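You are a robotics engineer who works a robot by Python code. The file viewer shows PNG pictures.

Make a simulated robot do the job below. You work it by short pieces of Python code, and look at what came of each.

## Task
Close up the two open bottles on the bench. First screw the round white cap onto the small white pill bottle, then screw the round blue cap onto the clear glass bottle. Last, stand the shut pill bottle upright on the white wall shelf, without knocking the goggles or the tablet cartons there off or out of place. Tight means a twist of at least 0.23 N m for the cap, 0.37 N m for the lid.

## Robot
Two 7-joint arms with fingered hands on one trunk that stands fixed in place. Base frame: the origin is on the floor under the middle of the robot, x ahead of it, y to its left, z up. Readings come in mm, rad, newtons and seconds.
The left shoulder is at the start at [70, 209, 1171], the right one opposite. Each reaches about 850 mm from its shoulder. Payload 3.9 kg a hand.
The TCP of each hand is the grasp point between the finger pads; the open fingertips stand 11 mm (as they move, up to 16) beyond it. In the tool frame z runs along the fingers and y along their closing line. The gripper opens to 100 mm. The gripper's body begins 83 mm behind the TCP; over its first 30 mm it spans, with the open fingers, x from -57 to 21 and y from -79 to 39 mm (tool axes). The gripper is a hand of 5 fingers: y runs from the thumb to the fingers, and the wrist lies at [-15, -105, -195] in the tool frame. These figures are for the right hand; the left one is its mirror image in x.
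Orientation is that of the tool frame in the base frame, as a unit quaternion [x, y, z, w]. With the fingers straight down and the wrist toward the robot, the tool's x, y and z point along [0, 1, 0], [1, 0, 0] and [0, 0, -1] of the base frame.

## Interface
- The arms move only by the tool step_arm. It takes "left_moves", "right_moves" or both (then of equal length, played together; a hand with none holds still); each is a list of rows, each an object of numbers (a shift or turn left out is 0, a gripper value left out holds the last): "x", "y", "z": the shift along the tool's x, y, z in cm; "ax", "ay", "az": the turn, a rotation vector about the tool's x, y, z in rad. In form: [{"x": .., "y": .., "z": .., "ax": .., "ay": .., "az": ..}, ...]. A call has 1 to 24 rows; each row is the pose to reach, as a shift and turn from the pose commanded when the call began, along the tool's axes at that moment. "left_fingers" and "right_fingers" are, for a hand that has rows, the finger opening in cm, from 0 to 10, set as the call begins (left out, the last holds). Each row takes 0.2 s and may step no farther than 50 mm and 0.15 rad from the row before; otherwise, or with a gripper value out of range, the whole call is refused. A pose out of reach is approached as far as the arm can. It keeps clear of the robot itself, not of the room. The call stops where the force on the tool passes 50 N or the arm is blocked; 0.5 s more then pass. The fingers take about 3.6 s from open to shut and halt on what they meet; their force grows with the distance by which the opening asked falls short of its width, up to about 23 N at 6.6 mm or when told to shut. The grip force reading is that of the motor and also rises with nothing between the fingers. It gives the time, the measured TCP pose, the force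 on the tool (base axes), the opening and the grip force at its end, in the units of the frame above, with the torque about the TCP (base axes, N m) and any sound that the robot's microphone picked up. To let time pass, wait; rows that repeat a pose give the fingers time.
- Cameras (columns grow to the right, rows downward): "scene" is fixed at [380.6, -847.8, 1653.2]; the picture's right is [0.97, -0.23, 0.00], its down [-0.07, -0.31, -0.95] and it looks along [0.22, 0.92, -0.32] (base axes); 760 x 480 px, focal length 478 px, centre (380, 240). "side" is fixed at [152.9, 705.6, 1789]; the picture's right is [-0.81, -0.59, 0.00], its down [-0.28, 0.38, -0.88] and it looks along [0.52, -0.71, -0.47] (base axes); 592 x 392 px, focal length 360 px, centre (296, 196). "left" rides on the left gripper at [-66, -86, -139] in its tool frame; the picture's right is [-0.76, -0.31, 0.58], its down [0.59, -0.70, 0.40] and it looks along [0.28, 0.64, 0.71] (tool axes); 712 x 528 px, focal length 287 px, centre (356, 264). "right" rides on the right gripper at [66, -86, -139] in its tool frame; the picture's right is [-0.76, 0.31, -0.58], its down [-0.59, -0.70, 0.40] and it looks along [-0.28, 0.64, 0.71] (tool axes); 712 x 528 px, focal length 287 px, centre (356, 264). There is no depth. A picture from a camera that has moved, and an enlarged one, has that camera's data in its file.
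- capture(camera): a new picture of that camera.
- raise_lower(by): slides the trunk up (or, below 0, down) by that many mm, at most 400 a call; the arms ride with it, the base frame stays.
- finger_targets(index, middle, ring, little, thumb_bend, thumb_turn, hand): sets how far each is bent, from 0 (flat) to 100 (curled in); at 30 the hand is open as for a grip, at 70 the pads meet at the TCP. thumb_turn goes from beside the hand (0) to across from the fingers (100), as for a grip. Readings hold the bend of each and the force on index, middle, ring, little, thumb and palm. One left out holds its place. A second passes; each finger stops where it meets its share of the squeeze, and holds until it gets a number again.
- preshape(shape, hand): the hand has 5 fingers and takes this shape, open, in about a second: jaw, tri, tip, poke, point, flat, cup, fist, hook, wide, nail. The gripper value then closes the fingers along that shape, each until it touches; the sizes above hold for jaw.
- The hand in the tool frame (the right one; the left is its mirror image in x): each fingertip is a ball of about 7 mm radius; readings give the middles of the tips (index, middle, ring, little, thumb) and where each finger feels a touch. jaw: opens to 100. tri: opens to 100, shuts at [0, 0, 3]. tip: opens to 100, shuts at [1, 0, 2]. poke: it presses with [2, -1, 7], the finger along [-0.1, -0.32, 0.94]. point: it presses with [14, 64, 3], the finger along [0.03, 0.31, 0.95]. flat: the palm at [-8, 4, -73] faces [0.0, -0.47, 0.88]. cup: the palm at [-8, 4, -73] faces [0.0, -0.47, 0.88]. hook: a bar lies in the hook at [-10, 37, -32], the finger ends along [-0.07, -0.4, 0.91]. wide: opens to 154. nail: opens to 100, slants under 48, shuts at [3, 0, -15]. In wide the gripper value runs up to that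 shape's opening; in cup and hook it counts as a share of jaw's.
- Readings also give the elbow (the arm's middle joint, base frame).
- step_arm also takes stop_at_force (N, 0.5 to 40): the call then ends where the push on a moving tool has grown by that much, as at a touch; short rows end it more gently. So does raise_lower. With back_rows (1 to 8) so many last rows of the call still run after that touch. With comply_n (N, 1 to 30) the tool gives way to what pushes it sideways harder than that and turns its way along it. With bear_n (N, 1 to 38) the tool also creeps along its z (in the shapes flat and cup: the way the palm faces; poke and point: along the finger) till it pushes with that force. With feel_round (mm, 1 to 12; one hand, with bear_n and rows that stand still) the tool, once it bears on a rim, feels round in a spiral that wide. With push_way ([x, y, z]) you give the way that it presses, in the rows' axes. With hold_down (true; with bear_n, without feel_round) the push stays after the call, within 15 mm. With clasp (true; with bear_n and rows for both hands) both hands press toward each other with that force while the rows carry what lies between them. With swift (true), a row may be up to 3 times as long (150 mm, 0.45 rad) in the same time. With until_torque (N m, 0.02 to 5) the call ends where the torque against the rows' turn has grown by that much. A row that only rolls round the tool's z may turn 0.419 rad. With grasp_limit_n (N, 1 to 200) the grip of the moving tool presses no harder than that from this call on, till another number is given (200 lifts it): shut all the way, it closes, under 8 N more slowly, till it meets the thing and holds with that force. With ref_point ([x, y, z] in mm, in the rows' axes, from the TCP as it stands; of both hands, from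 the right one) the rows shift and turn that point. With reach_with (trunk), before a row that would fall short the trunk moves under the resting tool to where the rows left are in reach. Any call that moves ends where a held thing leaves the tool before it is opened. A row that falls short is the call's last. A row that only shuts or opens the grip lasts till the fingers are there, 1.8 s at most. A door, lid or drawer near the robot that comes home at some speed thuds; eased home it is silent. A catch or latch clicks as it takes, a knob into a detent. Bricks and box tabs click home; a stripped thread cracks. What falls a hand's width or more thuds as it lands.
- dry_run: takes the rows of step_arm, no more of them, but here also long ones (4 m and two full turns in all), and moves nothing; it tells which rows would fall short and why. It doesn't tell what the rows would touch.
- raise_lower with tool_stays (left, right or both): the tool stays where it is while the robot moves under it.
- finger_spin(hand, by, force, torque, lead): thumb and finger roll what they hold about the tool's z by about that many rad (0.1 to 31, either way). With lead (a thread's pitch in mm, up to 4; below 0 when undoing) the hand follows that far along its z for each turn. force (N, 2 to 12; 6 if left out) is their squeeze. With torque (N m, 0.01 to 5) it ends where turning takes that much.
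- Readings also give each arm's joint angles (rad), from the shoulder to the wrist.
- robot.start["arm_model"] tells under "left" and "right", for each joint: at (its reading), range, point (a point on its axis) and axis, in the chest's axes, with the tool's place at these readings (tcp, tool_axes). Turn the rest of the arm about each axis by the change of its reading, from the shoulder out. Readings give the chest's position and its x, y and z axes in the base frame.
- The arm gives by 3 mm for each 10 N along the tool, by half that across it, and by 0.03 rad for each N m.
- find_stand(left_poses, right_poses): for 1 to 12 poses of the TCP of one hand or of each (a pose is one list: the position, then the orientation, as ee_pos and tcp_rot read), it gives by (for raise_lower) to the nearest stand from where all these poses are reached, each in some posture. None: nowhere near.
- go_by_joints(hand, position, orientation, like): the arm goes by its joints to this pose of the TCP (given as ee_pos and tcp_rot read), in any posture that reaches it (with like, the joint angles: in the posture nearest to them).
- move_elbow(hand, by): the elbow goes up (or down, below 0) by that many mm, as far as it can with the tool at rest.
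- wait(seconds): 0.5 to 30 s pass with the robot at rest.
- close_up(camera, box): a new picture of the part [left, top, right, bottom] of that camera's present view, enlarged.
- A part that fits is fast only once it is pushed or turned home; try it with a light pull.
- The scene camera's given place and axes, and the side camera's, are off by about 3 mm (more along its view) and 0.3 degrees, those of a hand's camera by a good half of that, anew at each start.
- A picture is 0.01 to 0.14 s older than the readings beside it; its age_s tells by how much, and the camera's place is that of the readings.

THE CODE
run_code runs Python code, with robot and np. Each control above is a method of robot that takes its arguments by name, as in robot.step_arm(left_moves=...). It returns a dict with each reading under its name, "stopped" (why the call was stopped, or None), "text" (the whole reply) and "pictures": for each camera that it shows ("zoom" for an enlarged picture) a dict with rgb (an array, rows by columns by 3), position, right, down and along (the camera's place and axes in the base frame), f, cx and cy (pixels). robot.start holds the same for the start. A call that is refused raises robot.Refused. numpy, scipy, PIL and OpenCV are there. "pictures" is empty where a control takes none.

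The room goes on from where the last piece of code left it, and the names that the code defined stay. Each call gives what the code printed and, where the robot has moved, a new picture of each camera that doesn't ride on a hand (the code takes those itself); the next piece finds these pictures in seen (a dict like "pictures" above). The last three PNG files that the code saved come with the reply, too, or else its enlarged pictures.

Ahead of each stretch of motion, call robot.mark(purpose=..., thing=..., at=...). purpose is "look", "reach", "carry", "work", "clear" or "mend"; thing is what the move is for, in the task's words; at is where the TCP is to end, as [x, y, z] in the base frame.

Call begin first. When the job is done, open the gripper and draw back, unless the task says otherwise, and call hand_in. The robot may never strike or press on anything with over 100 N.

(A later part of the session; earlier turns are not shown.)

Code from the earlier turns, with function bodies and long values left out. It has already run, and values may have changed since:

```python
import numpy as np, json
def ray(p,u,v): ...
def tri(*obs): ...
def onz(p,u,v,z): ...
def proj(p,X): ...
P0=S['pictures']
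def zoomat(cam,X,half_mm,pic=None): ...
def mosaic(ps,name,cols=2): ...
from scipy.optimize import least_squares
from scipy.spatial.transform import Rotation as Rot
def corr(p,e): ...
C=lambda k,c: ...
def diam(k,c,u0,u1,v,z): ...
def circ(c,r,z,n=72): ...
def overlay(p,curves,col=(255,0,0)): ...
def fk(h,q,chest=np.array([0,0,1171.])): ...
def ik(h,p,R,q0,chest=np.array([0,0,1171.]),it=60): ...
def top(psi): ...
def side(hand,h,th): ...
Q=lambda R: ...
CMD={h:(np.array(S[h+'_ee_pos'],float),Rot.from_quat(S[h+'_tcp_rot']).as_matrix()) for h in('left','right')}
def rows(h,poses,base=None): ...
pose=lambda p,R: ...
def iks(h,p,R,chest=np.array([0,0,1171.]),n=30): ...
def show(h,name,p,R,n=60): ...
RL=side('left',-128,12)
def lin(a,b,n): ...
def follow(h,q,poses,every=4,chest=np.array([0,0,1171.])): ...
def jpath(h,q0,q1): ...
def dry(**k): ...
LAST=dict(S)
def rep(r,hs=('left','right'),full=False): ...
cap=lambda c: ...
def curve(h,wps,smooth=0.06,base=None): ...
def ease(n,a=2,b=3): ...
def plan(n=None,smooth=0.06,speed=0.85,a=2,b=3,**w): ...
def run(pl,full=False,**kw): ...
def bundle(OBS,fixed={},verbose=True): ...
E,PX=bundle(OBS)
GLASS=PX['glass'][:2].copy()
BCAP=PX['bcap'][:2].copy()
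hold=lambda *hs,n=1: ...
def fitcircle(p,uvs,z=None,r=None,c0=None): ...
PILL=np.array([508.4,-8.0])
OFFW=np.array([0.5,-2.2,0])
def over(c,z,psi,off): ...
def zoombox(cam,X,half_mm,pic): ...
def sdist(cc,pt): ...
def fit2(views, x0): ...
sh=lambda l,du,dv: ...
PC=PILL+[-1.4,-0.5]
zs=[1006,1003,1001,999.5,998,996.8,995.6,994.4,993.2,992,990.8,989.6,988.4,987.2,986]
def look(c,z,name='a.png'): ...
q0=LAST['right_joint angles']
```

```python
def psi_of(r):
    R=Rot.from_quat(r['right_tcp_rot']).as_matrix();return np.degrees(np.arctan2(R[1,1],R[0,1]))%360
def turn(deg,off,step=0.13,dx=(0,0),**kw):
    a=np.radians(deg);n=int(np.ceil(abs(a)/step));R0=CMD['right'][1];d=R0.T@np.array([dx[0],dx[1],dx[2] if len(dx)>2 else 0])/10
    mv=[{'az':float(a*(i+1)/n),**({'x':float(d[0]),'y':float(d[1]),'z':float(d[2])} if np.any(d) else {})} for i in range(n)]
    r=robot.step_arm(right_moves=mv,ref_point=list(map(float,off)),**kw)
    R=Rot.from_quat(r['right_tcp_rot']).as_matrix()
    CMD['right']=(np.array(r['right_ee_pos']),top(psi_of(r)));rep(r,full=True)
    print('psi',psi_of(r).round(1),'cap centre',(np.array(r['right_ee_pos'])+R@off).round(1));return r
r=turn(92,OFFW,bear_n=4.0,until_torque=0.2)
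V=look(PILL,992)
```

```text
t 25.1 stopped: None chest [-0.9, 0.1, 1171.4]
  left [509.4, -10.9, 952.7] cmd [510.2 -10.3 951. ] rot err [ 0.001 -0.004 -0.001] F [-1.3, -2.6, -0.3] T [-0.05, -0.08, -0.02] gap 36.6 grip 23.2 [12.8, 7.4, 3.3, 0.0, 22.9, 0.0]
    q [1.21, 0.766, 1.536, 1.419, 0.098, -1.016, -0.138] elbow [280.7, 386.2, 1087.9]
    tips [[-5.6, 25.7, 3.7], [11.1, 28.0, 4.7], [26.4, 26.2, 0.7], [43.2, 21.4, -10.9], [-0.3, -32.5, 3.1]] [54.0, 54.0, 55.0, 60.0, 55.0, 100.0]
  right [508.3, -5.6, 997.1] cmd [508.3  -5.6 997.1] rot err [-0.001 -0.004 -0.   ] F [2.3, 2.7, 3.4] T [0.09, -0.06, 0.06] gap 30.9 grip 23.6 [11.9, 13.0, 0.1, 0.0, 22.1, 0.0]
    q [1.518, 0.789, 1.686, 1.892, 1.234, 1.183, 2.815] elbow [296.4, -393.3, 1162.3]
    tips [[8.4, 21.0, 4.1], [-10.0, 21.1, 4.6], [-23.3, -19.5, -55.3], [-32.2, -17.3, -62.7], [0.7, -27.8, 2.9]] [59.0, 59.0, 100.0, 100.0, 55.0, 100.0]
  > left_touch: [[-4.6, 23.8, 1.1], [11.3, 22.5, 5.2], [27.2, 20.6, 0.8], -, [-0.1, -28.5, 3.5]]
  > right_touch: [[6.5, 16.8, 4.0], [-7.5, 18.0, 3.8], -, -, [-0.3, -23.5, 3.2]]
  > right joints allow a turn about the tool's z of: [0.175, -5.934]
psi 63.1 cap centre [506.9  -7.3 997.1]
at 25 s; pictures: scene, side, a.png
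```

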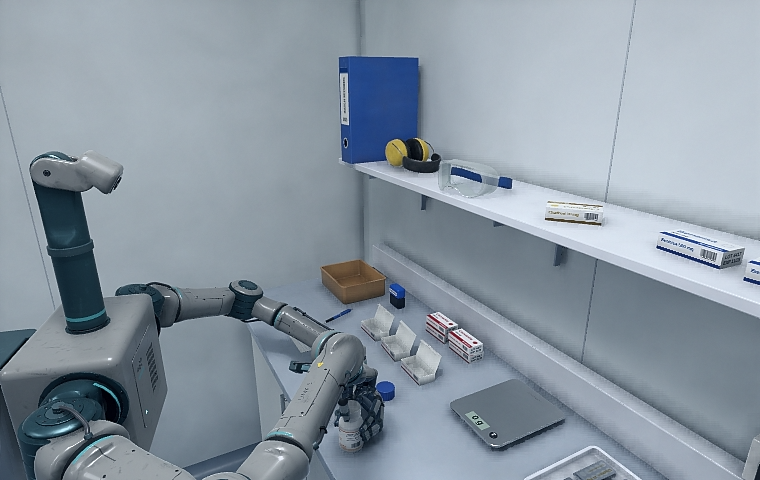

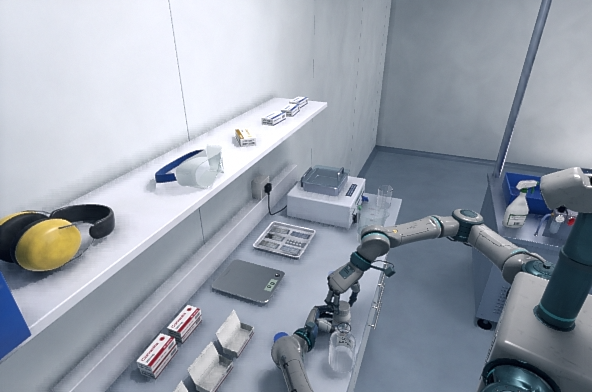

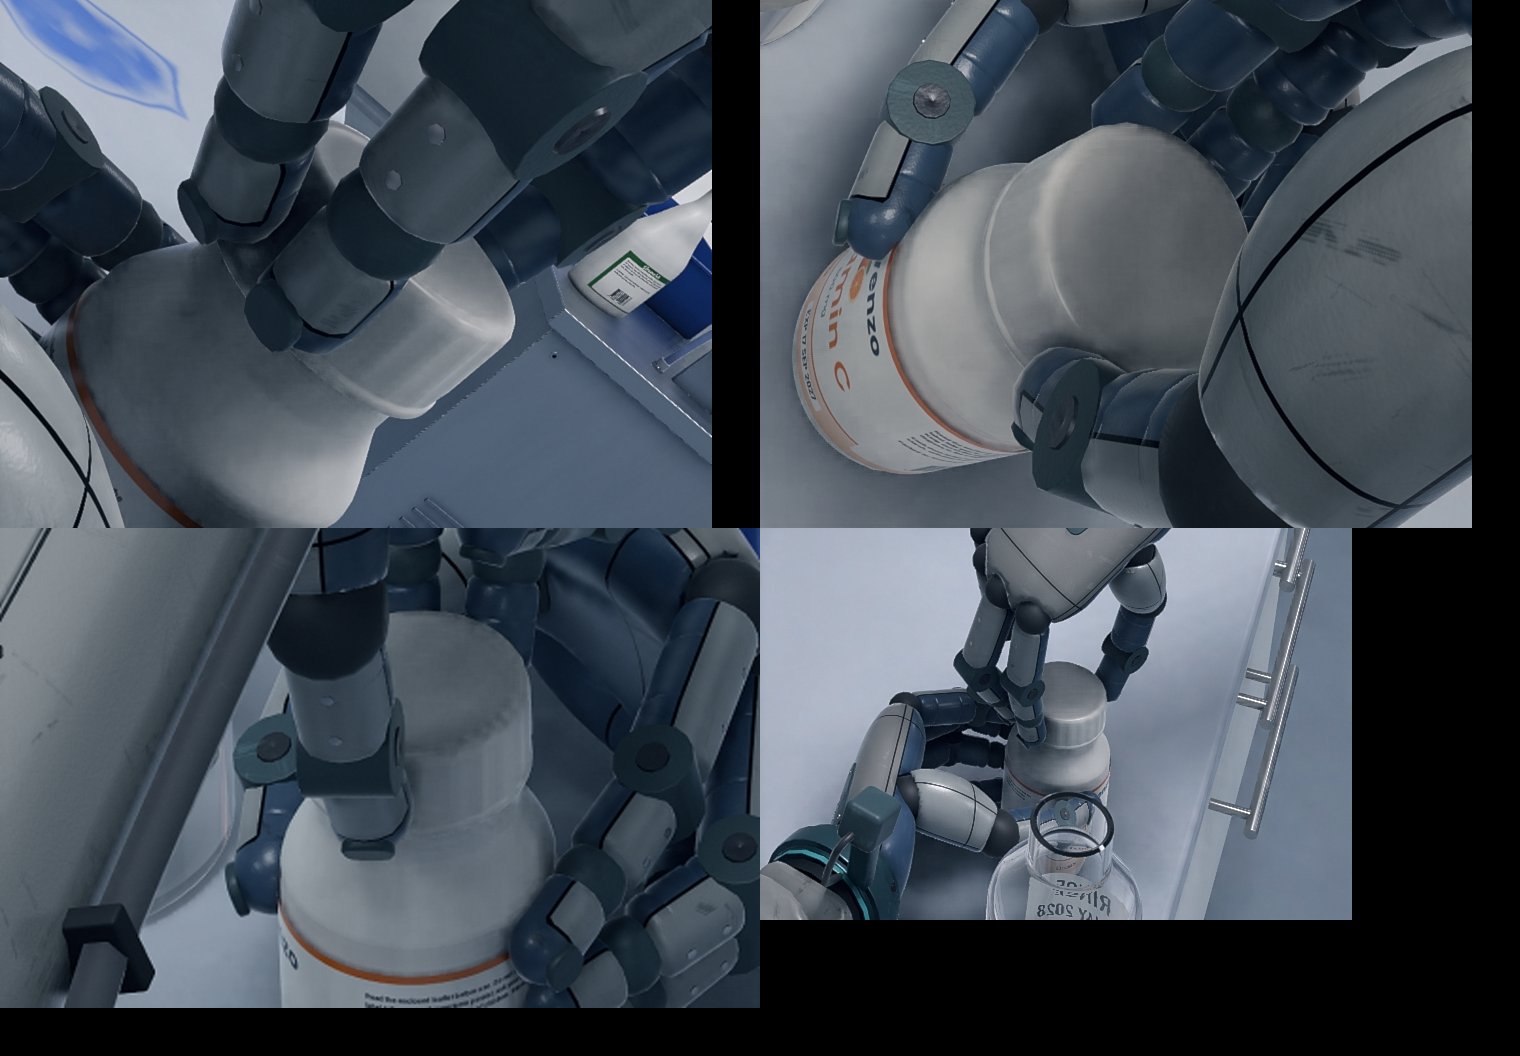

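```python
def windback(deg,off,open_cm,dx=(0,0,0),step=0.28):
    a=-np.radians(deg);R0=CMD['right'][1];d=R0.T@np.array(dx,float)/10
    for st in (step,0.145):
        n=int(np.ceil(abs(a)/st))
        mv=[{'az':0.0}]+[{'az':float(a*t),'x':float(d[0]*t),'y':float(d[1]*t),'z':float(d[2]*t)} for t in np.arange(1,n+1)/n]
        try:
            r=robot.step_arm(right_moves=mv,ref_point=list(map(float,off)),right_fingers=open_cm);break
        except robot.Refused as e: print('refused',e)
    CMD['right']=(np.array(r['right_ee_pos']),top(psi_of(r)));rep(r,full=True);print('psi',psi_of(r).round(1));return r
def regrip(**kw):
    r=robot.step_arm(right_moves=[{'az':0.0}],right_fingers=0,**kw);rep(r,full=True);return r
r=windback(135,OFFW,5.6,(0.7,0.8,-0.5))
if not r['stopped']:
    r=regrip()
V=look(PILL,992)
```

```text
t 28.7 stopped: None chest [0.2, -0.8, 1170.4]
  left [510.2, -11.4, 951.0] cmd [510.2 -10.3 951. ] rot err [ 0.001 -0.004 -0.001] F [0.0, 0.6, 0.2] T [-0.03, 0.0, 0.01] gap 36.1 grip 22.6 [13.0, 6.5, 3.5, 0.0, 23.1, 0.0]
    q [1.211, 0.766, 1.534, 1.419, 0.098, -1.016, -0.134] elbow [281.4, 386.3, 1090.7]
    tips [[-6.9, 26.2, 3.3], [11.1, 28.0, 4.7], [26.4, 26.2, 0.7], [43.2, 21.4, -10.9], [-0.3, -32.5, 3.1]] [54.0, 54.0, 55.0, 60.0, 55.0, 100.0]
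  right [503.6, -8.2, 993.9] cmd [503.6  -8.2 993.9] rot err [ 0.001  0.004 -0.   ] F [-0.2, -1.1, -0.3] T [-0.03, -0.04, 0.01] gap 56.6 grip 0.1 [0.1, 0.0, 0.0, 0.1, 0.0, 0.1]
    q [1.866, 0.0, 1.059, 0.934, 1.424, 2.527, -0.492] elbow [349.4, -182.5, 1241.3]
    tips [[7.9, 35.1, 4.2], [-9.1, 35.5, 4.4], [-22.5, -16.1, -40.6], [-32.8, -16.1, -48.7], [0.9, -35.7, 2.5]] [48.0, 48.0, 94.0, 96.0, 47.0, 100.0]
  > left_touch: [[-6.9, 23.1, 1.0], [11.1, 22.2, 4.7], [26.8, 20.8, 1.0], -, [0.0, -28.3, 3.1]]
  > right joints allow a turn about the tool's z of: [2.443, -3.665]
psi 198.1
t 30.8 stopped: None chest [-0.0, -0.3, 1170.4]
  left [510.1, -10.1, 951.3] cmd [510.2 -10.3 951. ] rot err [ 0.002 -0.001 -0.001] F [1.4, 0.5, -0.5] T [-0.02, 0.06, 0.03] gap 36.1 grip 23.5 [13.2, 6.7, 3.4, 0.0, 22.6, 0.0]
    q [1.211, 0.766, 1.534, 1.417, 0.098, -1.016, -0.133] elbow [281.4, 386.3, 1090.7]
    tips [[-6.9, 26.2, 3.3], [11.1, 28.0, 4.7], [27.9, 26.1, 0.4], [43.2, 21.4, -10.9], [-0.3, -32.5, 3.1]] [54.0, 54.0, 55.0, 60.0, 55.0, 100.0]
  right [504.0, -7.5, 992.7] cmd [503.6  -8.2 993.9] rot err [-0.003  0.002 -0.003] F [-0.9, -0.3, -0.6] T [-0.01, 0.01, -0.01] gap 33.5 grip 15.9 [8.8, 6.5, 0.0, 0.0, 14.8, 0.1]
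    q [1.866, -0.003, 1.059, 0.93, 1.424, 2.527, -0.492] elbow [348.5, -182.5, 1240.5]
    tips [[9.4, 18.5, 4.0], [-8.4, 19.9, 3.2], [-22.6, -19.1, -47.9], [-31.7, -17.6, -56.8], [-0.5, -30.8, 3.3]] [60.0, 61.0, 98.0, 100.0, 55.0, 100.0]
  > left_mean force: [0.83, 0.25, -0.17]
  > left_touch: [[-7.5, 22.7, 1.1], [11.2, 23.0, 5.2], [27.3, 21.3, 1.3], -, [-0.6, -28.4, 3.1]]
  > right_mean force: [-0.67, -0.06, 0.26]
  > right_touch: [[7.4, 15.0, 4.0], [-6.6, 15.5, 3.9], -, -, [0.2, -26.4, 3.3]]
  > right joints allow a turn about the tool's z of: [2.443, -3.665]
at 31 s; pictures: scene, side, a.png
```

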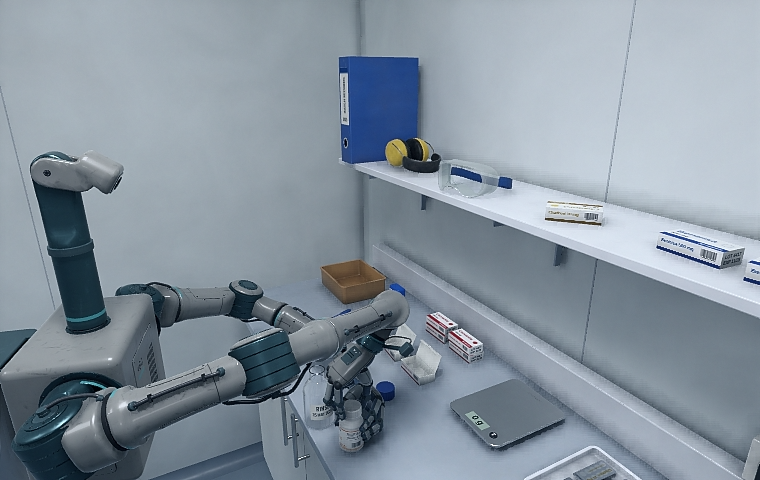

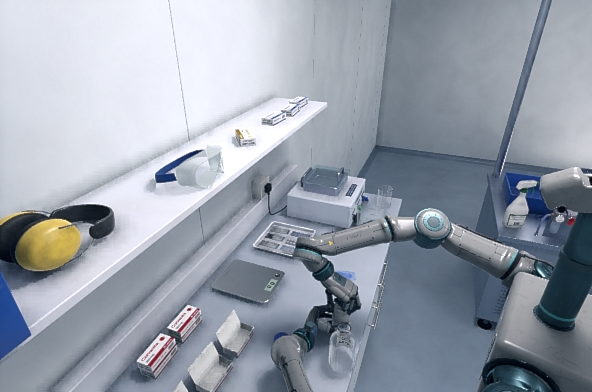

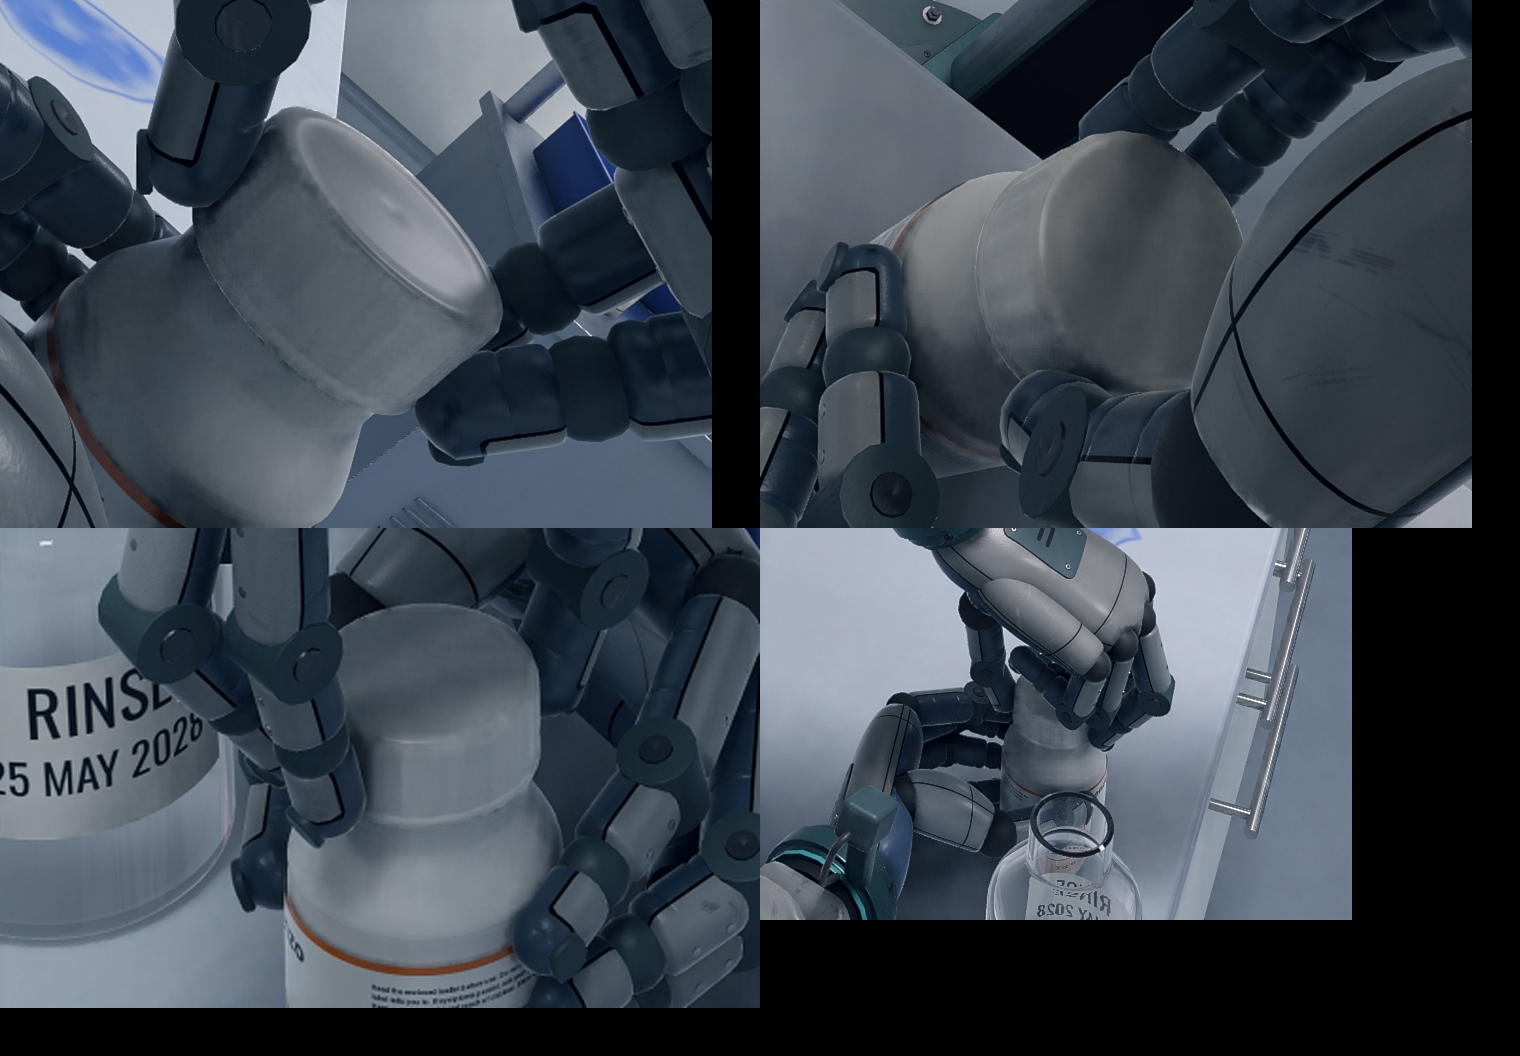

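```python
import re
def touches(r,h='right'):
    l=[l for l in r['text'].split('\n') if l.startswith(h+'_touch')][0]
    return eval(re.sub(r'-(?=\s*[,\]])','None',l.split(':',1)[1]))
def capoff(r,rad):
    t=np.array([p[:2] for p in touches(r) if p is not None])
    c=least_squares(lambda c:np.r_[np.linalg.norm(t-c,axis=1)-rad,0.7*(c[0]-0.3)],[0,-3]).x;return np.r_[c,0]
off=capoff(r,21.4);print(off)
r=turn(135,off,step=0.12,bear_n=3.0,until_torque=0.17)
V=look(PILL,992)
```

```text
[ 0.11141282 -4.98006115  0.        ]
t 35.6 stopped: None chest [-0.2, -0.4, 1170.4]
  left [511.0, -9.8, 951.1] cmd [510.2 -10.3 951. ] rot err [ 0.002 -0.004 -0.002] F [0.1, 3.9, -0.4] T [-0.01, -0.04, -0.07] gap 35.1 grip 23.4 [12.9, 7.3, 3.5, 0.1, 24.4, 0.1]
    q [1.211, 0.766, 1.534, 1.415, 0.099, -1.021, -0.134] elbow [281.4, 386.3, 1090.7]
    tips [[-5.8, 25.7, 4.7], [10.3, 27.6, 4.0], [27.9, 26.1, 0.4], [43.2, 21.4, -10.9], [-0.3, -32.5, 3.1]] [54.0, 54.0, 55.0, 60.0, 55.0, 100.0]
  right [511.0, -3.9, 991.4] cmd [511.   -3.9 991.4] rot err [-0.001  0.002 -0.   ] F [-0.6, -3.2, 2.2] T [-0.15, 0.06, 0.04] gap 30.4 grip 23.4 [12.4, 9.2, 0.0, 0.0, 23.8, 0.0]
    q [1.557, 0.771, 1.628, 1.869, 1.265, 1.145, 2.831] elbow [297.0, -387.6, 1169.6]
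    tips [[8.3, 18.7, 4.2], [-10.0, 19.1, 2.8], [-22.5, -18.8, -55.1], [-31.1, -17.5, -63.2], [-0.5, -30.8, 3.3]] [61.0, 61.0, 100.0, 100.0, 55.0, 100.0]
  > left_touch: [[-6.8, 23.3, 0.7], [10.1, 22.0, 4.9], [26.7, 21.5, 1.0], -, [-0.8, -27.6, 3.6]]
  > right_touch: [[7.5, 15.0, 3.7], [-8.2, 14.1, 3.4], -, -, [-1.5, -26.2, 2.8]]
  > right joints allow a turn about the tool's z of: [0.175, -5.934]
psi 62.7 cap centre [508.6  -8.3 991.4]
at 36 s; pictures: scene, side, a.png
```

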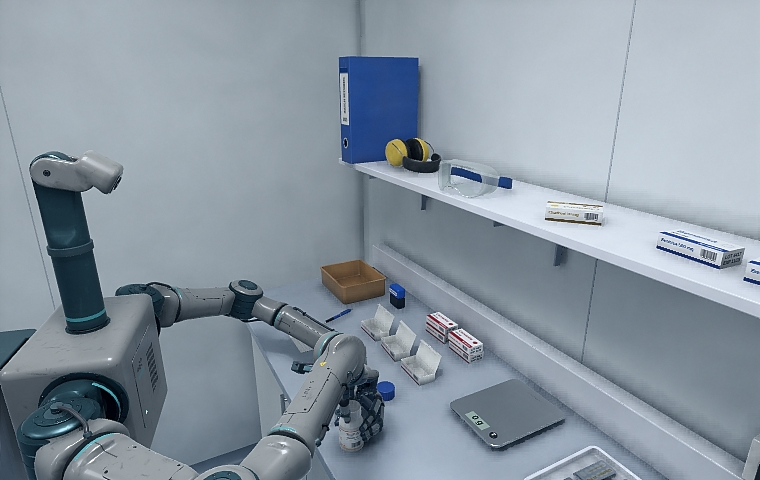

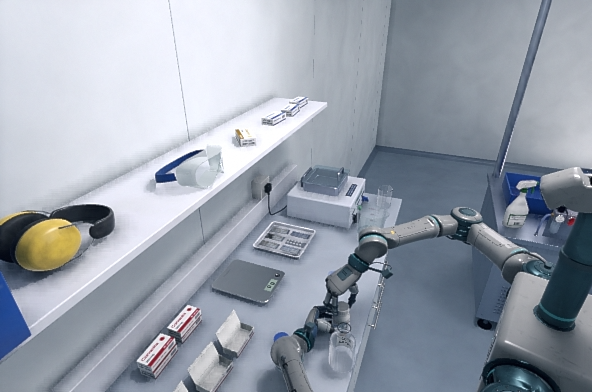

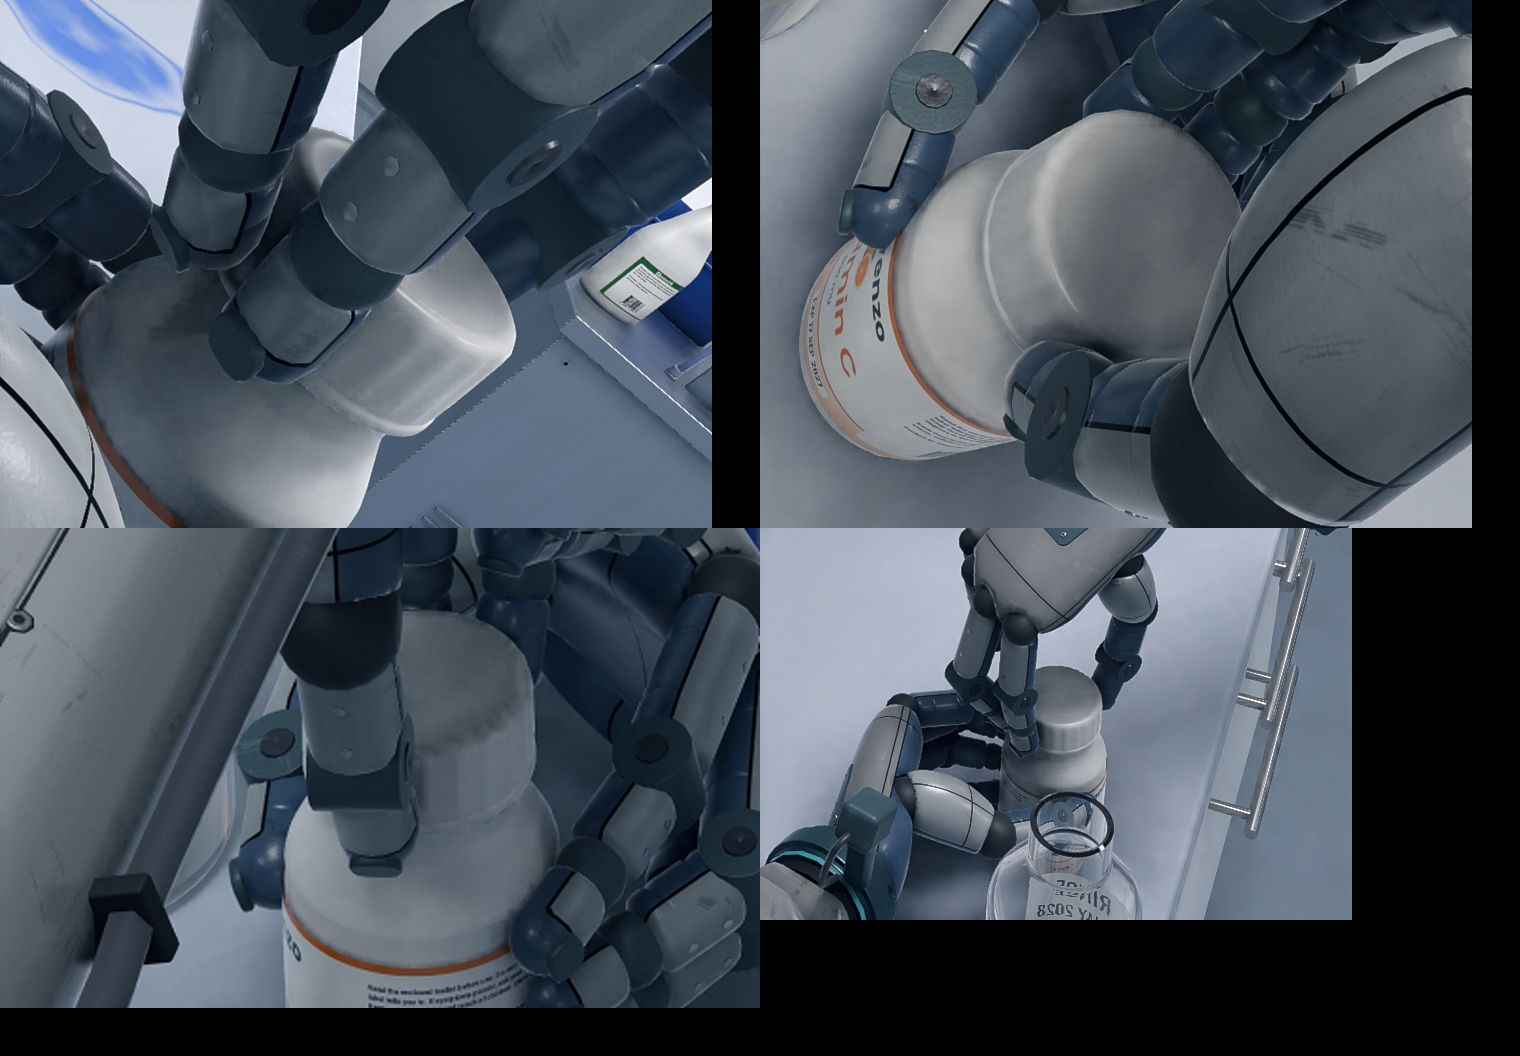

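```python
r=windback(135,np.array([0,-3.5,0]),5.4,(0,-0.6,2.0))
if not r['stopped']:
    r=regrip();off=capoff(r,21.4);print(off)
    r=turn(135,off,step=0.10,bear_n=3.0,until_torque=0.17)
V=look(PILL,992)
```

```text
t 39.7 stopped: None chest [-0.0, -0.6, 1170.4]
  left [510.4, -10.6, 951.6] cmd [510.2 -10.3 951. ] rot err [ 0.002 -0.004  0.   ] F [-0.6, -1.4, 1.3] T [0.04, 0.0, -0.01] gap 36.7 grip 23.4 [12.9, 8.0, 4.0, 0.1, 24.9, 0.0]
    q [1.211, 0.768, 1.534, 1.419, 0.098, -1.016, -0.134] elbow [281.4, 386.3, 1090.7]
    tips [[-5.8, 25.7, 4.7], [11.0, 27.4, 3.8], [26.6, 25.6, 0.8], [43.2, 21.4, -10.9], [-0.3, -32.5, 3.1]] [55.0, 54.0, 55.0, 60.0, 55.0, 100.0]
  right [506.3, -7.1, 991.4] cmd [506.3  -7.1 991.4] rot err [ 0.001  0.004 -0.   ] F [0.5, -0.3, 0.1] T [-0.02, 0.0, -0.05] gap 56.1 grip 0.0 [0.1, 0.0, 0.0, 0.1, 0.0, 0.0]
    q [1.868, -0.016, 1.04, 0.913, 1.44, 2.524, -0.506] elbow [351.0, -177.6, 1241.8]
    tips [[8.8, 34.0, 3.7], [-9.7, 34.1, 3.8], [-23.3, -16.3, -40.8], [-32.8, -15.5, -47.4], [-0.1, -35.3, 3.6]] [48.0, 48.0, 93.0, 95.0, 48.0, 100.0]
  > left_touch: [[-6.3, 22.6, 1.4], [10.3, 22.2, 5.5], [27.9, 21.5, 1.1], -, [0.2, -27.8, 2.8]]
  > right joints allow a turn about the tool's z of: [2.443, -3.665]
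psi 198.1
t 41.8 stopped: None chest [-0.1, -0.3, 1170.4]
  left [510.4, -10.1, 950.9] cmd [510.2 -10.3 951. ] rot err [ 0.002 -0.004  0.   ] F [2.1, 1.4, 1.6] T [-0.01, 0.0, 0.0] gap 36.7 grip 22.6 [13.3, 8.0, 3.1, 0.1, 24.1, 0.0]
    q [1.211, 0.766, 1.534, 1.417, 0.099, -1.018, -0.134] elbow [281.4, 386.3, 1090.7]
    tips [[-5.8, 25.7, 4.7], [11.0, 27.4, 3.8], [27.2, 25.9, 0.0], [43.2, 21.4, -10.9], [0.6, -31.8, 3.3]] [55.0, 54.0, 55.0, 60.0, 55.0, 100.0]
  right [506.3, -7.3, 991.2] cmd [506.3  -7.1 991.4] rot err [-0.002  0.001 -0.002] F [-1.0, -1.3, 0.7] T [0.03, -0.03, -0.04] gap 34.5 grip 16.1 [8.6, 7.7, 0.1, 0.0, 14.8, 0.0]
    q [1.866, -0.016, 1.04, 0.915, 1.438, 2.522, -0.503] elbow [349.2, -177.8, 1240.4]
    tips [[9.2, 20.8, 3.8], [-9.7, 21.8, 3.0], [-23.5, -17.8, -46.9], [-31.2, -17.2, -56.5], [0.6, -29.8, 2.9]] [59.0, 59.0, 97.0, 100.0, 55.0, 100.0]
  > left_mean force: [0.55, 0.22, 0.79]
  > left_touch: [[-5.9, 22.9, 0.2], [10.5, 22.1, 5.4], [26.9, 21.6, 0.9], -, [-0.3, -27.5, 3.2]]
  > right_mean force: [-0.63, -0.26, 0.38]
  > right_touch: [[6.5, 16.9, 4.5], [-7.5, 16.9, 2.7], -, -, [-0.2, -24.8, 2.0]]
  > right joints allow a turn about the tool's z of: [2.443, -3.665]
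[ 0.05451963 -3.34771559  0.        ]
t 43.8 stopped: stopped in row 7 (right hand): the torque grew by the amount asked; the commanded pose is now the measured one chest [-0.5, 0.1, 1170.4]
  left [509.2, -9.6, 952.2] cmd [510.2 -10.3 951. ] rot err [ 0.001 -0.001 -0.006] F [1.1, 0.4, -0.5] T [-0.06, 0.05, -0.18] gap 36.7 grip 23.0 [13.9, 7.8, 3.2, 0.1, 23.6, 0.1]
    q [1.213, 0.766, 1.532, 1.412, 0.103, -1.028, -0.129] elbow [283.3, 388.7, 1089.7]
    tips [[-5.8, 25.7, 4.7], [11.0, 27.4, 3.8], [27.2, 25.9, 0.0], [43.2, 21.4, -10.9], [0.6, -31.8, 3.3]] [54.0, 54.0, 55.0, 60.0, 55.0, 100.0]
  right [507.7, -6.0, 990.8] cmd [507.7  -6.  990.8] rot err [-0.002  0.006  0.   ] F [-2.1, -1.1, 1.4] T [0.02, 0.02, 0.17] gap 31.9 grip 22.9 [12.6, 9.2, 0.0, 0.1, 21.1, 0.0]
    q [1.737, 0.194, 1.318, 1.014, 1.583, 2.255, 0.276] elbow [355.6, -233.1, 1212.0]
    tips [[10.6, 19.6, 3.6], [-9.7, 21.8, 3.0], [-23.6, -19.4, -55.2], [-31.7, -17.4, -62.6], [-3.2, -28.5, 1.9]] [60.0, 59.0, 100.0, 100.0, 58.0, 100.0]
  > left_touch: [[-6.0, 22.6, 1.3], [11.2, 22.7, 5.4], [27.4, 22.1, 0.6], -, [-0.6, -28.7, 3.1]]
  > right_touch: [[8.3, 15.0, 3.6], [-7.5, 17.4, 3.0], -, -, [-3.3, -23.9, 1.8]]
  > right joints allow a turn about the tool's z of: [1.92, -4.189]
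  > stopped in row 7 (right hand): the torque grew by the amount asked; the commanded pose is now the measured one
psi 165.0 cap centre [510.9  -6.9 990.8]
at 44 s; pictures: scene, side, a.png
```

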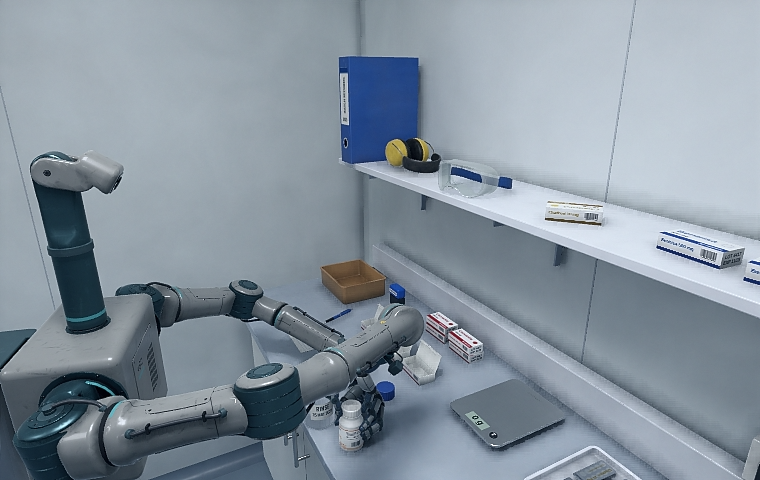

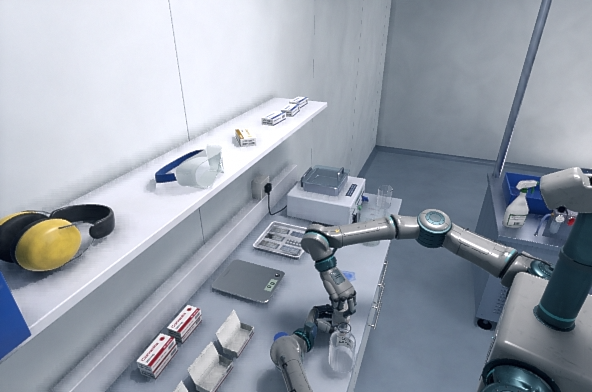

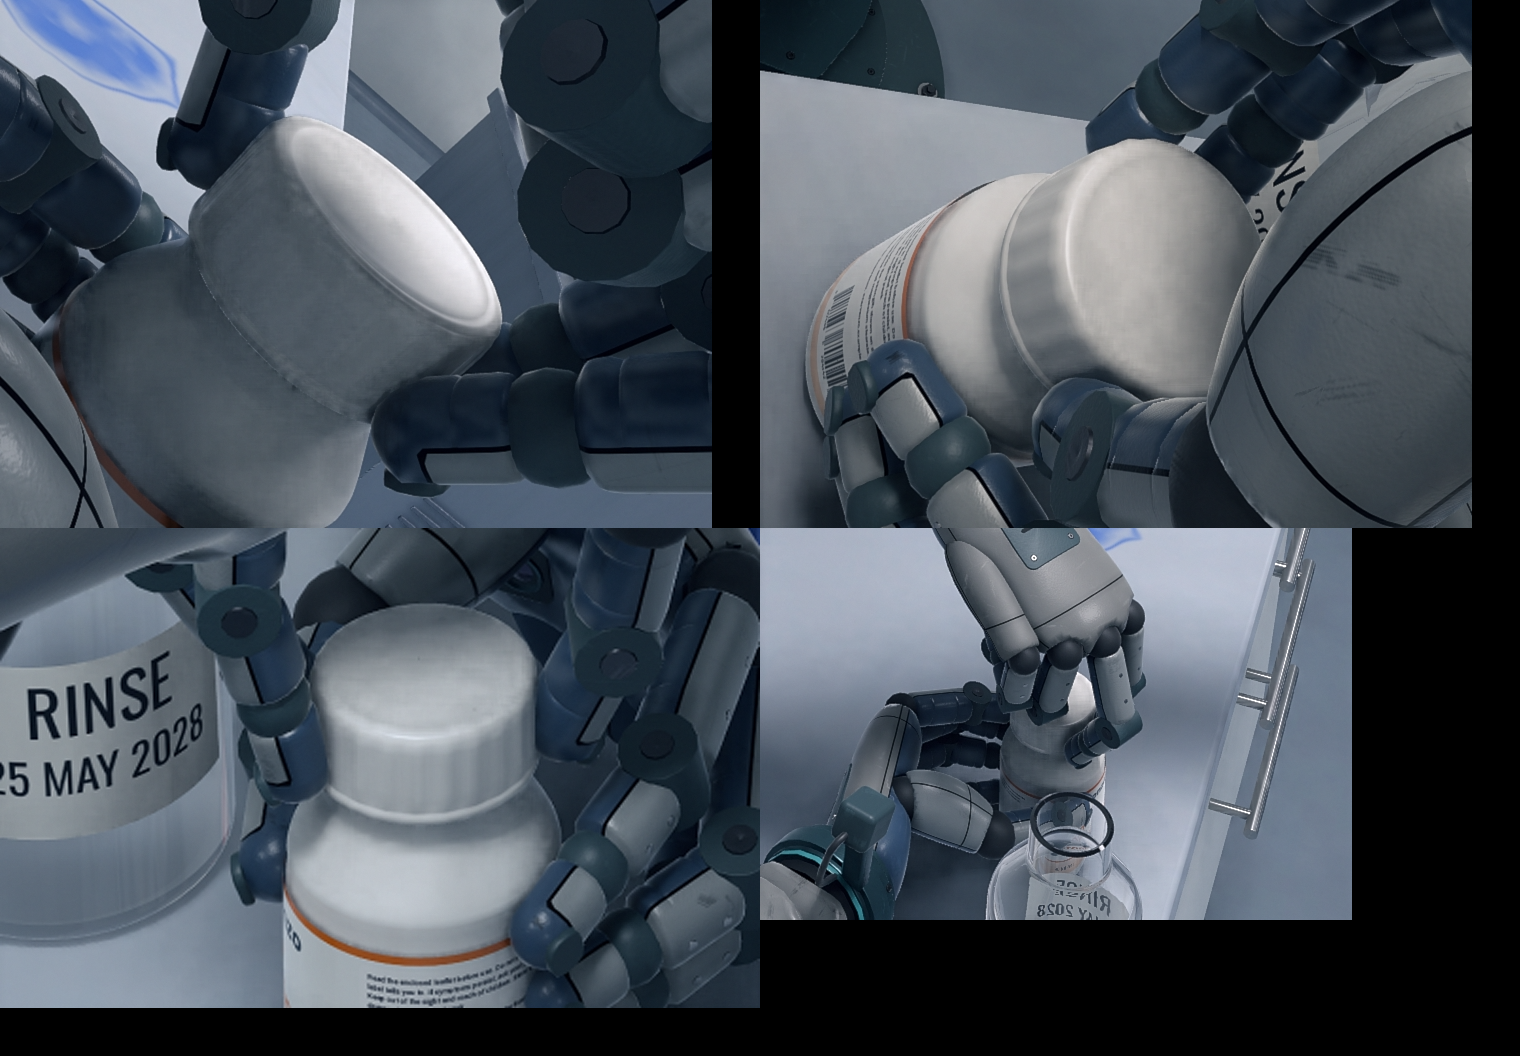

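```python
r=turn(36,np.array([-1,-4,0.]),step=0.035,bear_n=3.0,until_torque=0.2)
V=look(PILL,992)
```

```text
t 45.9 stopped: stopped in row 6 (right hand): the torque grew by the amount asked; the commanded pose is now the measured one chest [-0.3, -0.2, 1170.4]
  left [508.9, -8.8, 952.9] cmd [510.2 -10.3 951. ] rot err [-0.    -0.    -0.025] F [0.0, 0.8, 1.0] T [-0.01, 0.03, -0.4] gap 36.8 grip 22.8 [14.1, 8.1, 3.6, 0.0, 24.3, 0.0]
    q [1.216, 0.756, 1.531, 1.398, 0.106, -1.056, -0.12] elbow [283.3, 383.0, 1092.3]
    tips [[-5.3, 26.0, 4.2], [9.3, 27.2, 4.1], [27.0, 27.1, 1.7], [43.2, 21.4, -10.9], [0.6, -31.8, 3.3]] [54.0, 54.0, 54.0, 60.0, 55.0, 100.0]
  right [507.3, -5.6, 990.4] cmd [507.3  -5.6 990.4] rot err [-0.007  0.003 -0.   ] F [-0.5, -0.8, 0.6] T [-0.01, -0.01, 0.36] gap 31.1 grip 22.6 [13.5, 7.9, 0.1, 0.0, 20.5, 0.0]
    q [1.703, 0.26, 1.388, 1.082, 1.62, 2.142, 0.51] elbow [351.2, -253.0, 1204.0]
    tips [[10.6, 21.1, 3.9], [-10.0, 21.8, 2.6], [-23.6, -19.4, -55.2], [-31.7, -17.4, -62.6], [-1.2, -29.7, 2.2]] [59.0, 59.0, 100.0, 100.0, 58.0, 100.0]
  > left_touch: [[-5.6, 22.1, 1.4], [9.9, 22.7, 4.7], [27.3, 21.3, 0.4], -, [0.1, -26.6, 3.0]]
  > right_touch: [[9.2, 17.0, 4.0], [-7.0, 17.4, 3.4], -, -, [-0.6, -24.8, 1.9]]
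  > right joints allow a turn about the tool's z of: [1.745, -4.363]
  > stopped in row 6 (right hand): the torque grew by the amount asked; the commanded pose is now the measured one
psi 155.9 cap centre [511.4  -6.3 990.4]
at 46 s; pictures: scene, side, a.png
```

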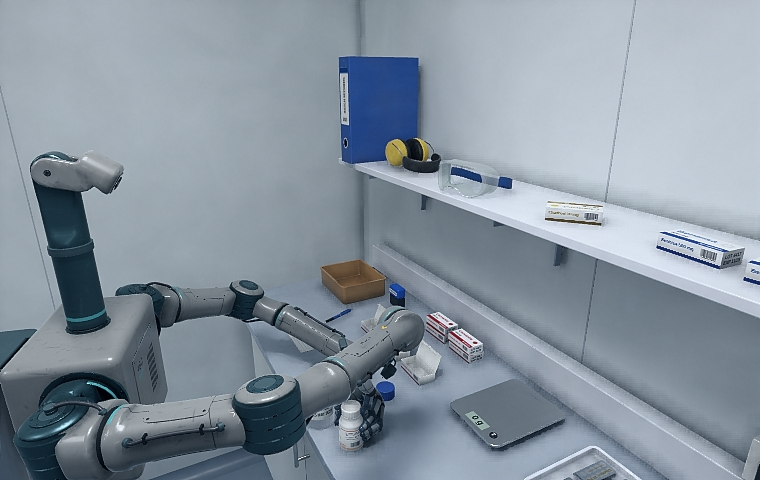

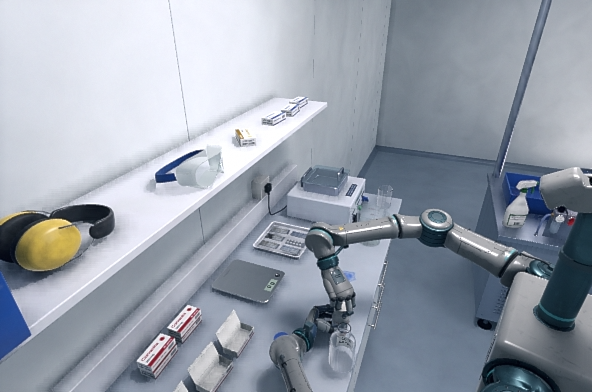

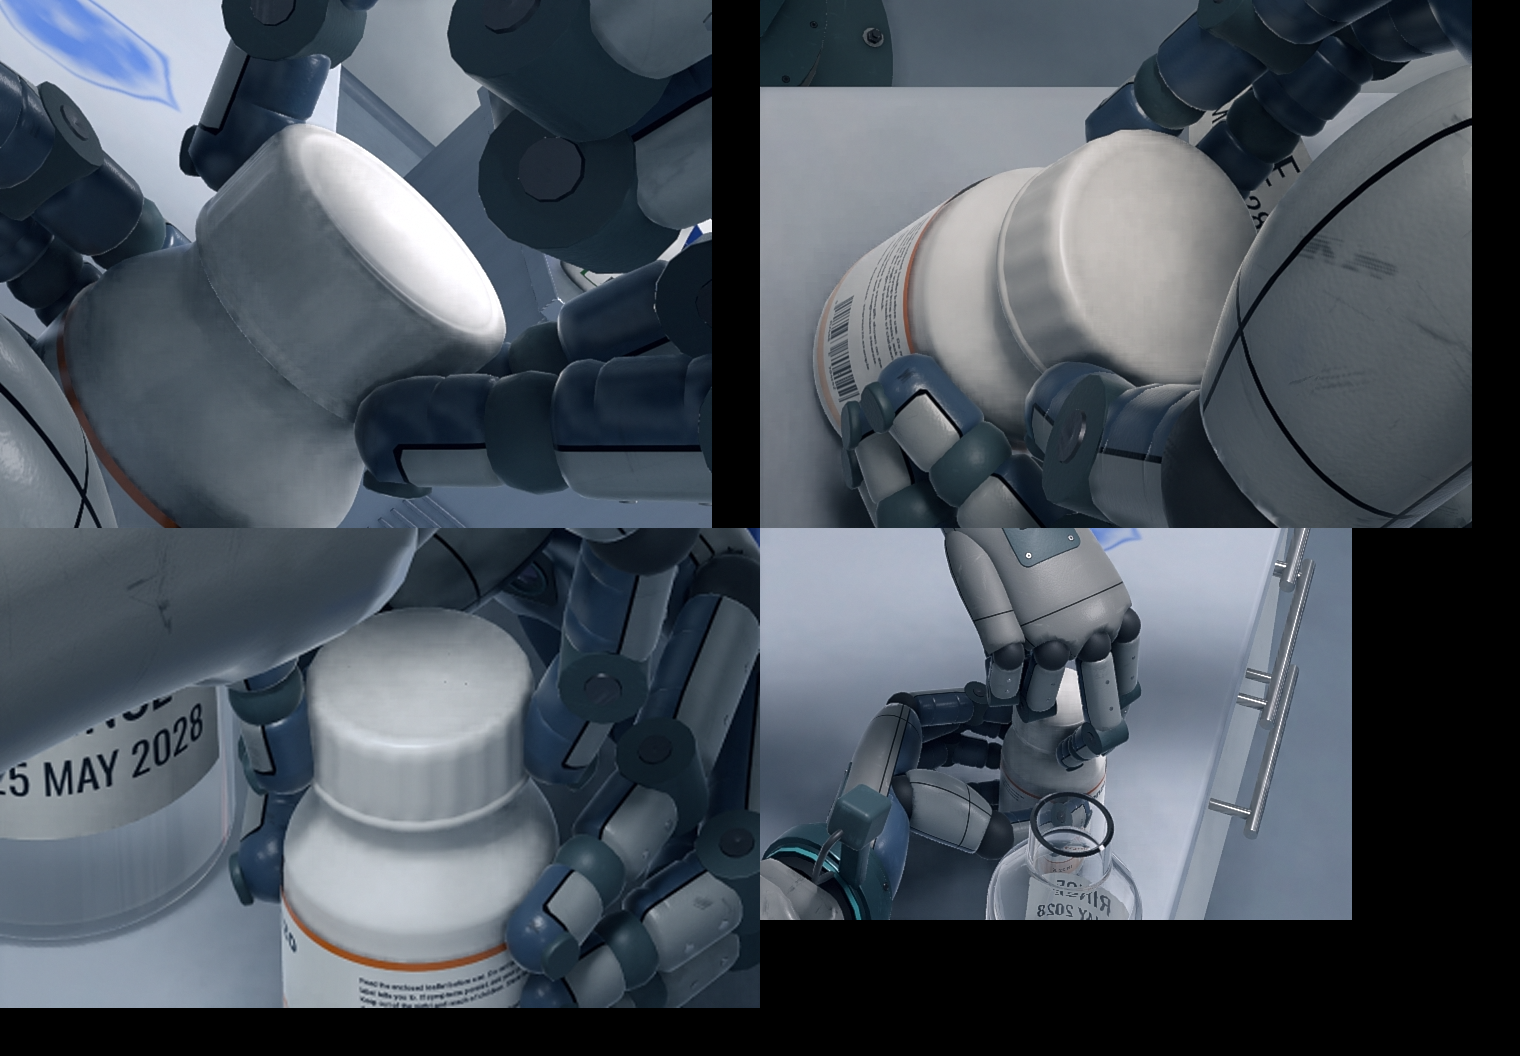

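```python
def caps(h,p,R,gap,elbow,tri_=False):
    g=gap/2;m=np.array([-1 if h=='left' else 1,1,1]);L=[('thumb',(0,-g-7,3),(0,-g-10,-25),11),('thumb2',(0,-g-10,-25),(5,-28,-85),14)]
    for i,x in enumerate((7,-10,-28,-43)):
        if tri_ and i>1: L+=[('curl',(x,-15,-40),(x*1.1,25,-35),11)]
        else: L+=[('f%d'%i,(x,g+7,3 if i<3 else -14),(x*1.1,g+10,-35),9),('f%db'%i,(x*1.1,g+10,-35),(x*1.1,25,-70),11)]
    L+=[('palm',(6,20,-75),(-10,-55,-128),18),('palm2',(-42,15,-80),(-25,-55,-128),17),('flange',(-15,-75,-155),(-15,-105,-195),44),('cam',(70,-94,-148),(66,-86,-139),20),('stalk',(66,-90,-145),(0,-65,-135),8)]
    out=[(n,p+R@(np.array(a)*m),p+R@(np.array(b)*m),r) for n,a,b,r in L]
    out.append(('forearm',p+R@(np.array([-15,-105,-195])*m),elbow,48));return out
def pts_of(cs):
    t=np.linspace(0,1,9)[:,None]
    return np.concatenate([a+(b-a)*t for n,a,b,r in cs]),np.repeat([c[3] for c in cs],9),np.repeat([c[0] for c in cs],9)
def cyl(P,c,r,ztop):
    dr=np.linalg.norm(P[:,:2]-c,axis=1)-r;dz=P[:,2]-ztop
    return np.where((dr>0)&(dz>0),np.hypot(dr,dz),np.maximum(dr,dz))
def check(pl,gl,gr,obs):
    n=len(next(iter(pl.values())));q={h:LAST[h+'_joint angles'] for h in CMD};best={};ch=np.array(LAST['chest position'])
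    for i in range(n):
        D={}
        for h in CMD:
            p,R=pl[h][i] if h in pl else CMD[h]
            q[h],e,pts=ik(h,p,R,q[h],ch);D[h]=pts_of(caps(h,p,R,gl if h=='left' else gr,pts[3],h=='right'))
            if e>1e-2: print('ik',h,i)
            P,r_,nm=D[h]
            for k,f in obs.items():
                d=f(P)-r_;j=d.argmin()
                if d[j]<best.get((h,k),(1e9,))[0]:best[h,k]=(round(d[j]),i,str(nm[j]))
        d=np.linalg.norm(D['left'][0][:,None]-D['right'][0][None],axis=2)-D['left'][1][:,None]-D['right'][1][None];a,b=np.unravel_index(d.argmin(),d.shape)
        if d[a,b]<best.get('LR',(1e9,))[0] and i>1:best['LR']=(round(d[a,b]),i,str(D['left'][2][a]),str(D['right'][2][b]))
    for k,v in best.items():
        if v[0]<70:print(k,v)
    print({h:np.round(v,2) for h,v in q.items()})
PILL=np.array([508.3,-7.5])
nb=np.array([.963,.269]);tb=np.array([-.269,.963])
def box(P,o,d0,d1,s0,s1,z0,z1):
    a=(P[:,:2]-o)@nb;s=(P[:,:2]-o)@tb;e=np.stack([np.maximum(d0-a,a-d1),np.maximum(s0-s,s-s1),np.maximum(z0-P[:,2],P[:,2]-z1)],1)
    return np.linalg.norm(np.maximum(e,0),axis=1)+np.minimum(e.max(1),0)
OB={'pill':lambda P:np.minimum(cyl(P,PILL,26.5,965),cyl(P,PILL,21.5,1000)),'glass':lambda P:np.minimum(cyl(P,GLASS,35,1000),cyl(P,GLASS,22,1037)),'bcap':lambda P:cyl(P,BCAP,23.5,926),
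'cartons':lambda P:np.minimum(box(P,PX['ob'][:2],0,55,0,350,0,935),box(P,PX['ob'][:2],45,200,0,350,0,990)),'bench':lambda P:box(P,np.array([391,166]),0,900,-900,900,0,901),'shelf':lambda P:box(P,np.array([750,255]),0,260,-950,500,1378,1400)}
zh=np.array([RL[0,2],RL[1,2],0]);zh/=np.linalg.norm(zh);yh=RL[:,1]
GL=np.r_[GLASS,965]+2*zh+2.5*yh;p0=CMD['left'][0];up=np.array([0,0,1.])
pl=plan(left=[(p0-25*zh+25*up,RL),(p0-108*zh+42*up-5*yh,RL),(GL-70*zh+15*up-2*yh,RL),(GL-25*zh+4*up,RL)],
        right=[([510,-8,1050],top(154)),([590,0,1110],top(115)),([619,125,1050],top(80)),(over(BCAP,985,75,np.array([0,-2.,0])))],smooth=0.05)
print(len(pl['left']));check(pl,96,66,OB);dry(**pl)
```

```text
16
('left', 'pill') (14, 0, 'thumb')
('left', 'glass') (3, 1, 'thumb2')
('left', 'bcap') (11, 9, 'f3b')
('left', 'cartons') (60, 6, 'forearm')
('left', 'bench') (5, 0, 'f3b')
('right', 'pill') (7, 0, 'thumb')
('right', 'glass') (31, 0, 'f1')
('right', 'bcap') (47, 15, 'thumb')
LR (51, 2, 'f0', 'thumb')
{'left': array([ 1.21,  1.11,  1.54,  1.6 ,  0.17, -1.22, -0.1 ]), 'right': array([1.58, 0.04, 1.58, 0.88, 1.58, 1.2 , 2.25])}
every row is in reach
at 46 s; pictures: scene, side
```

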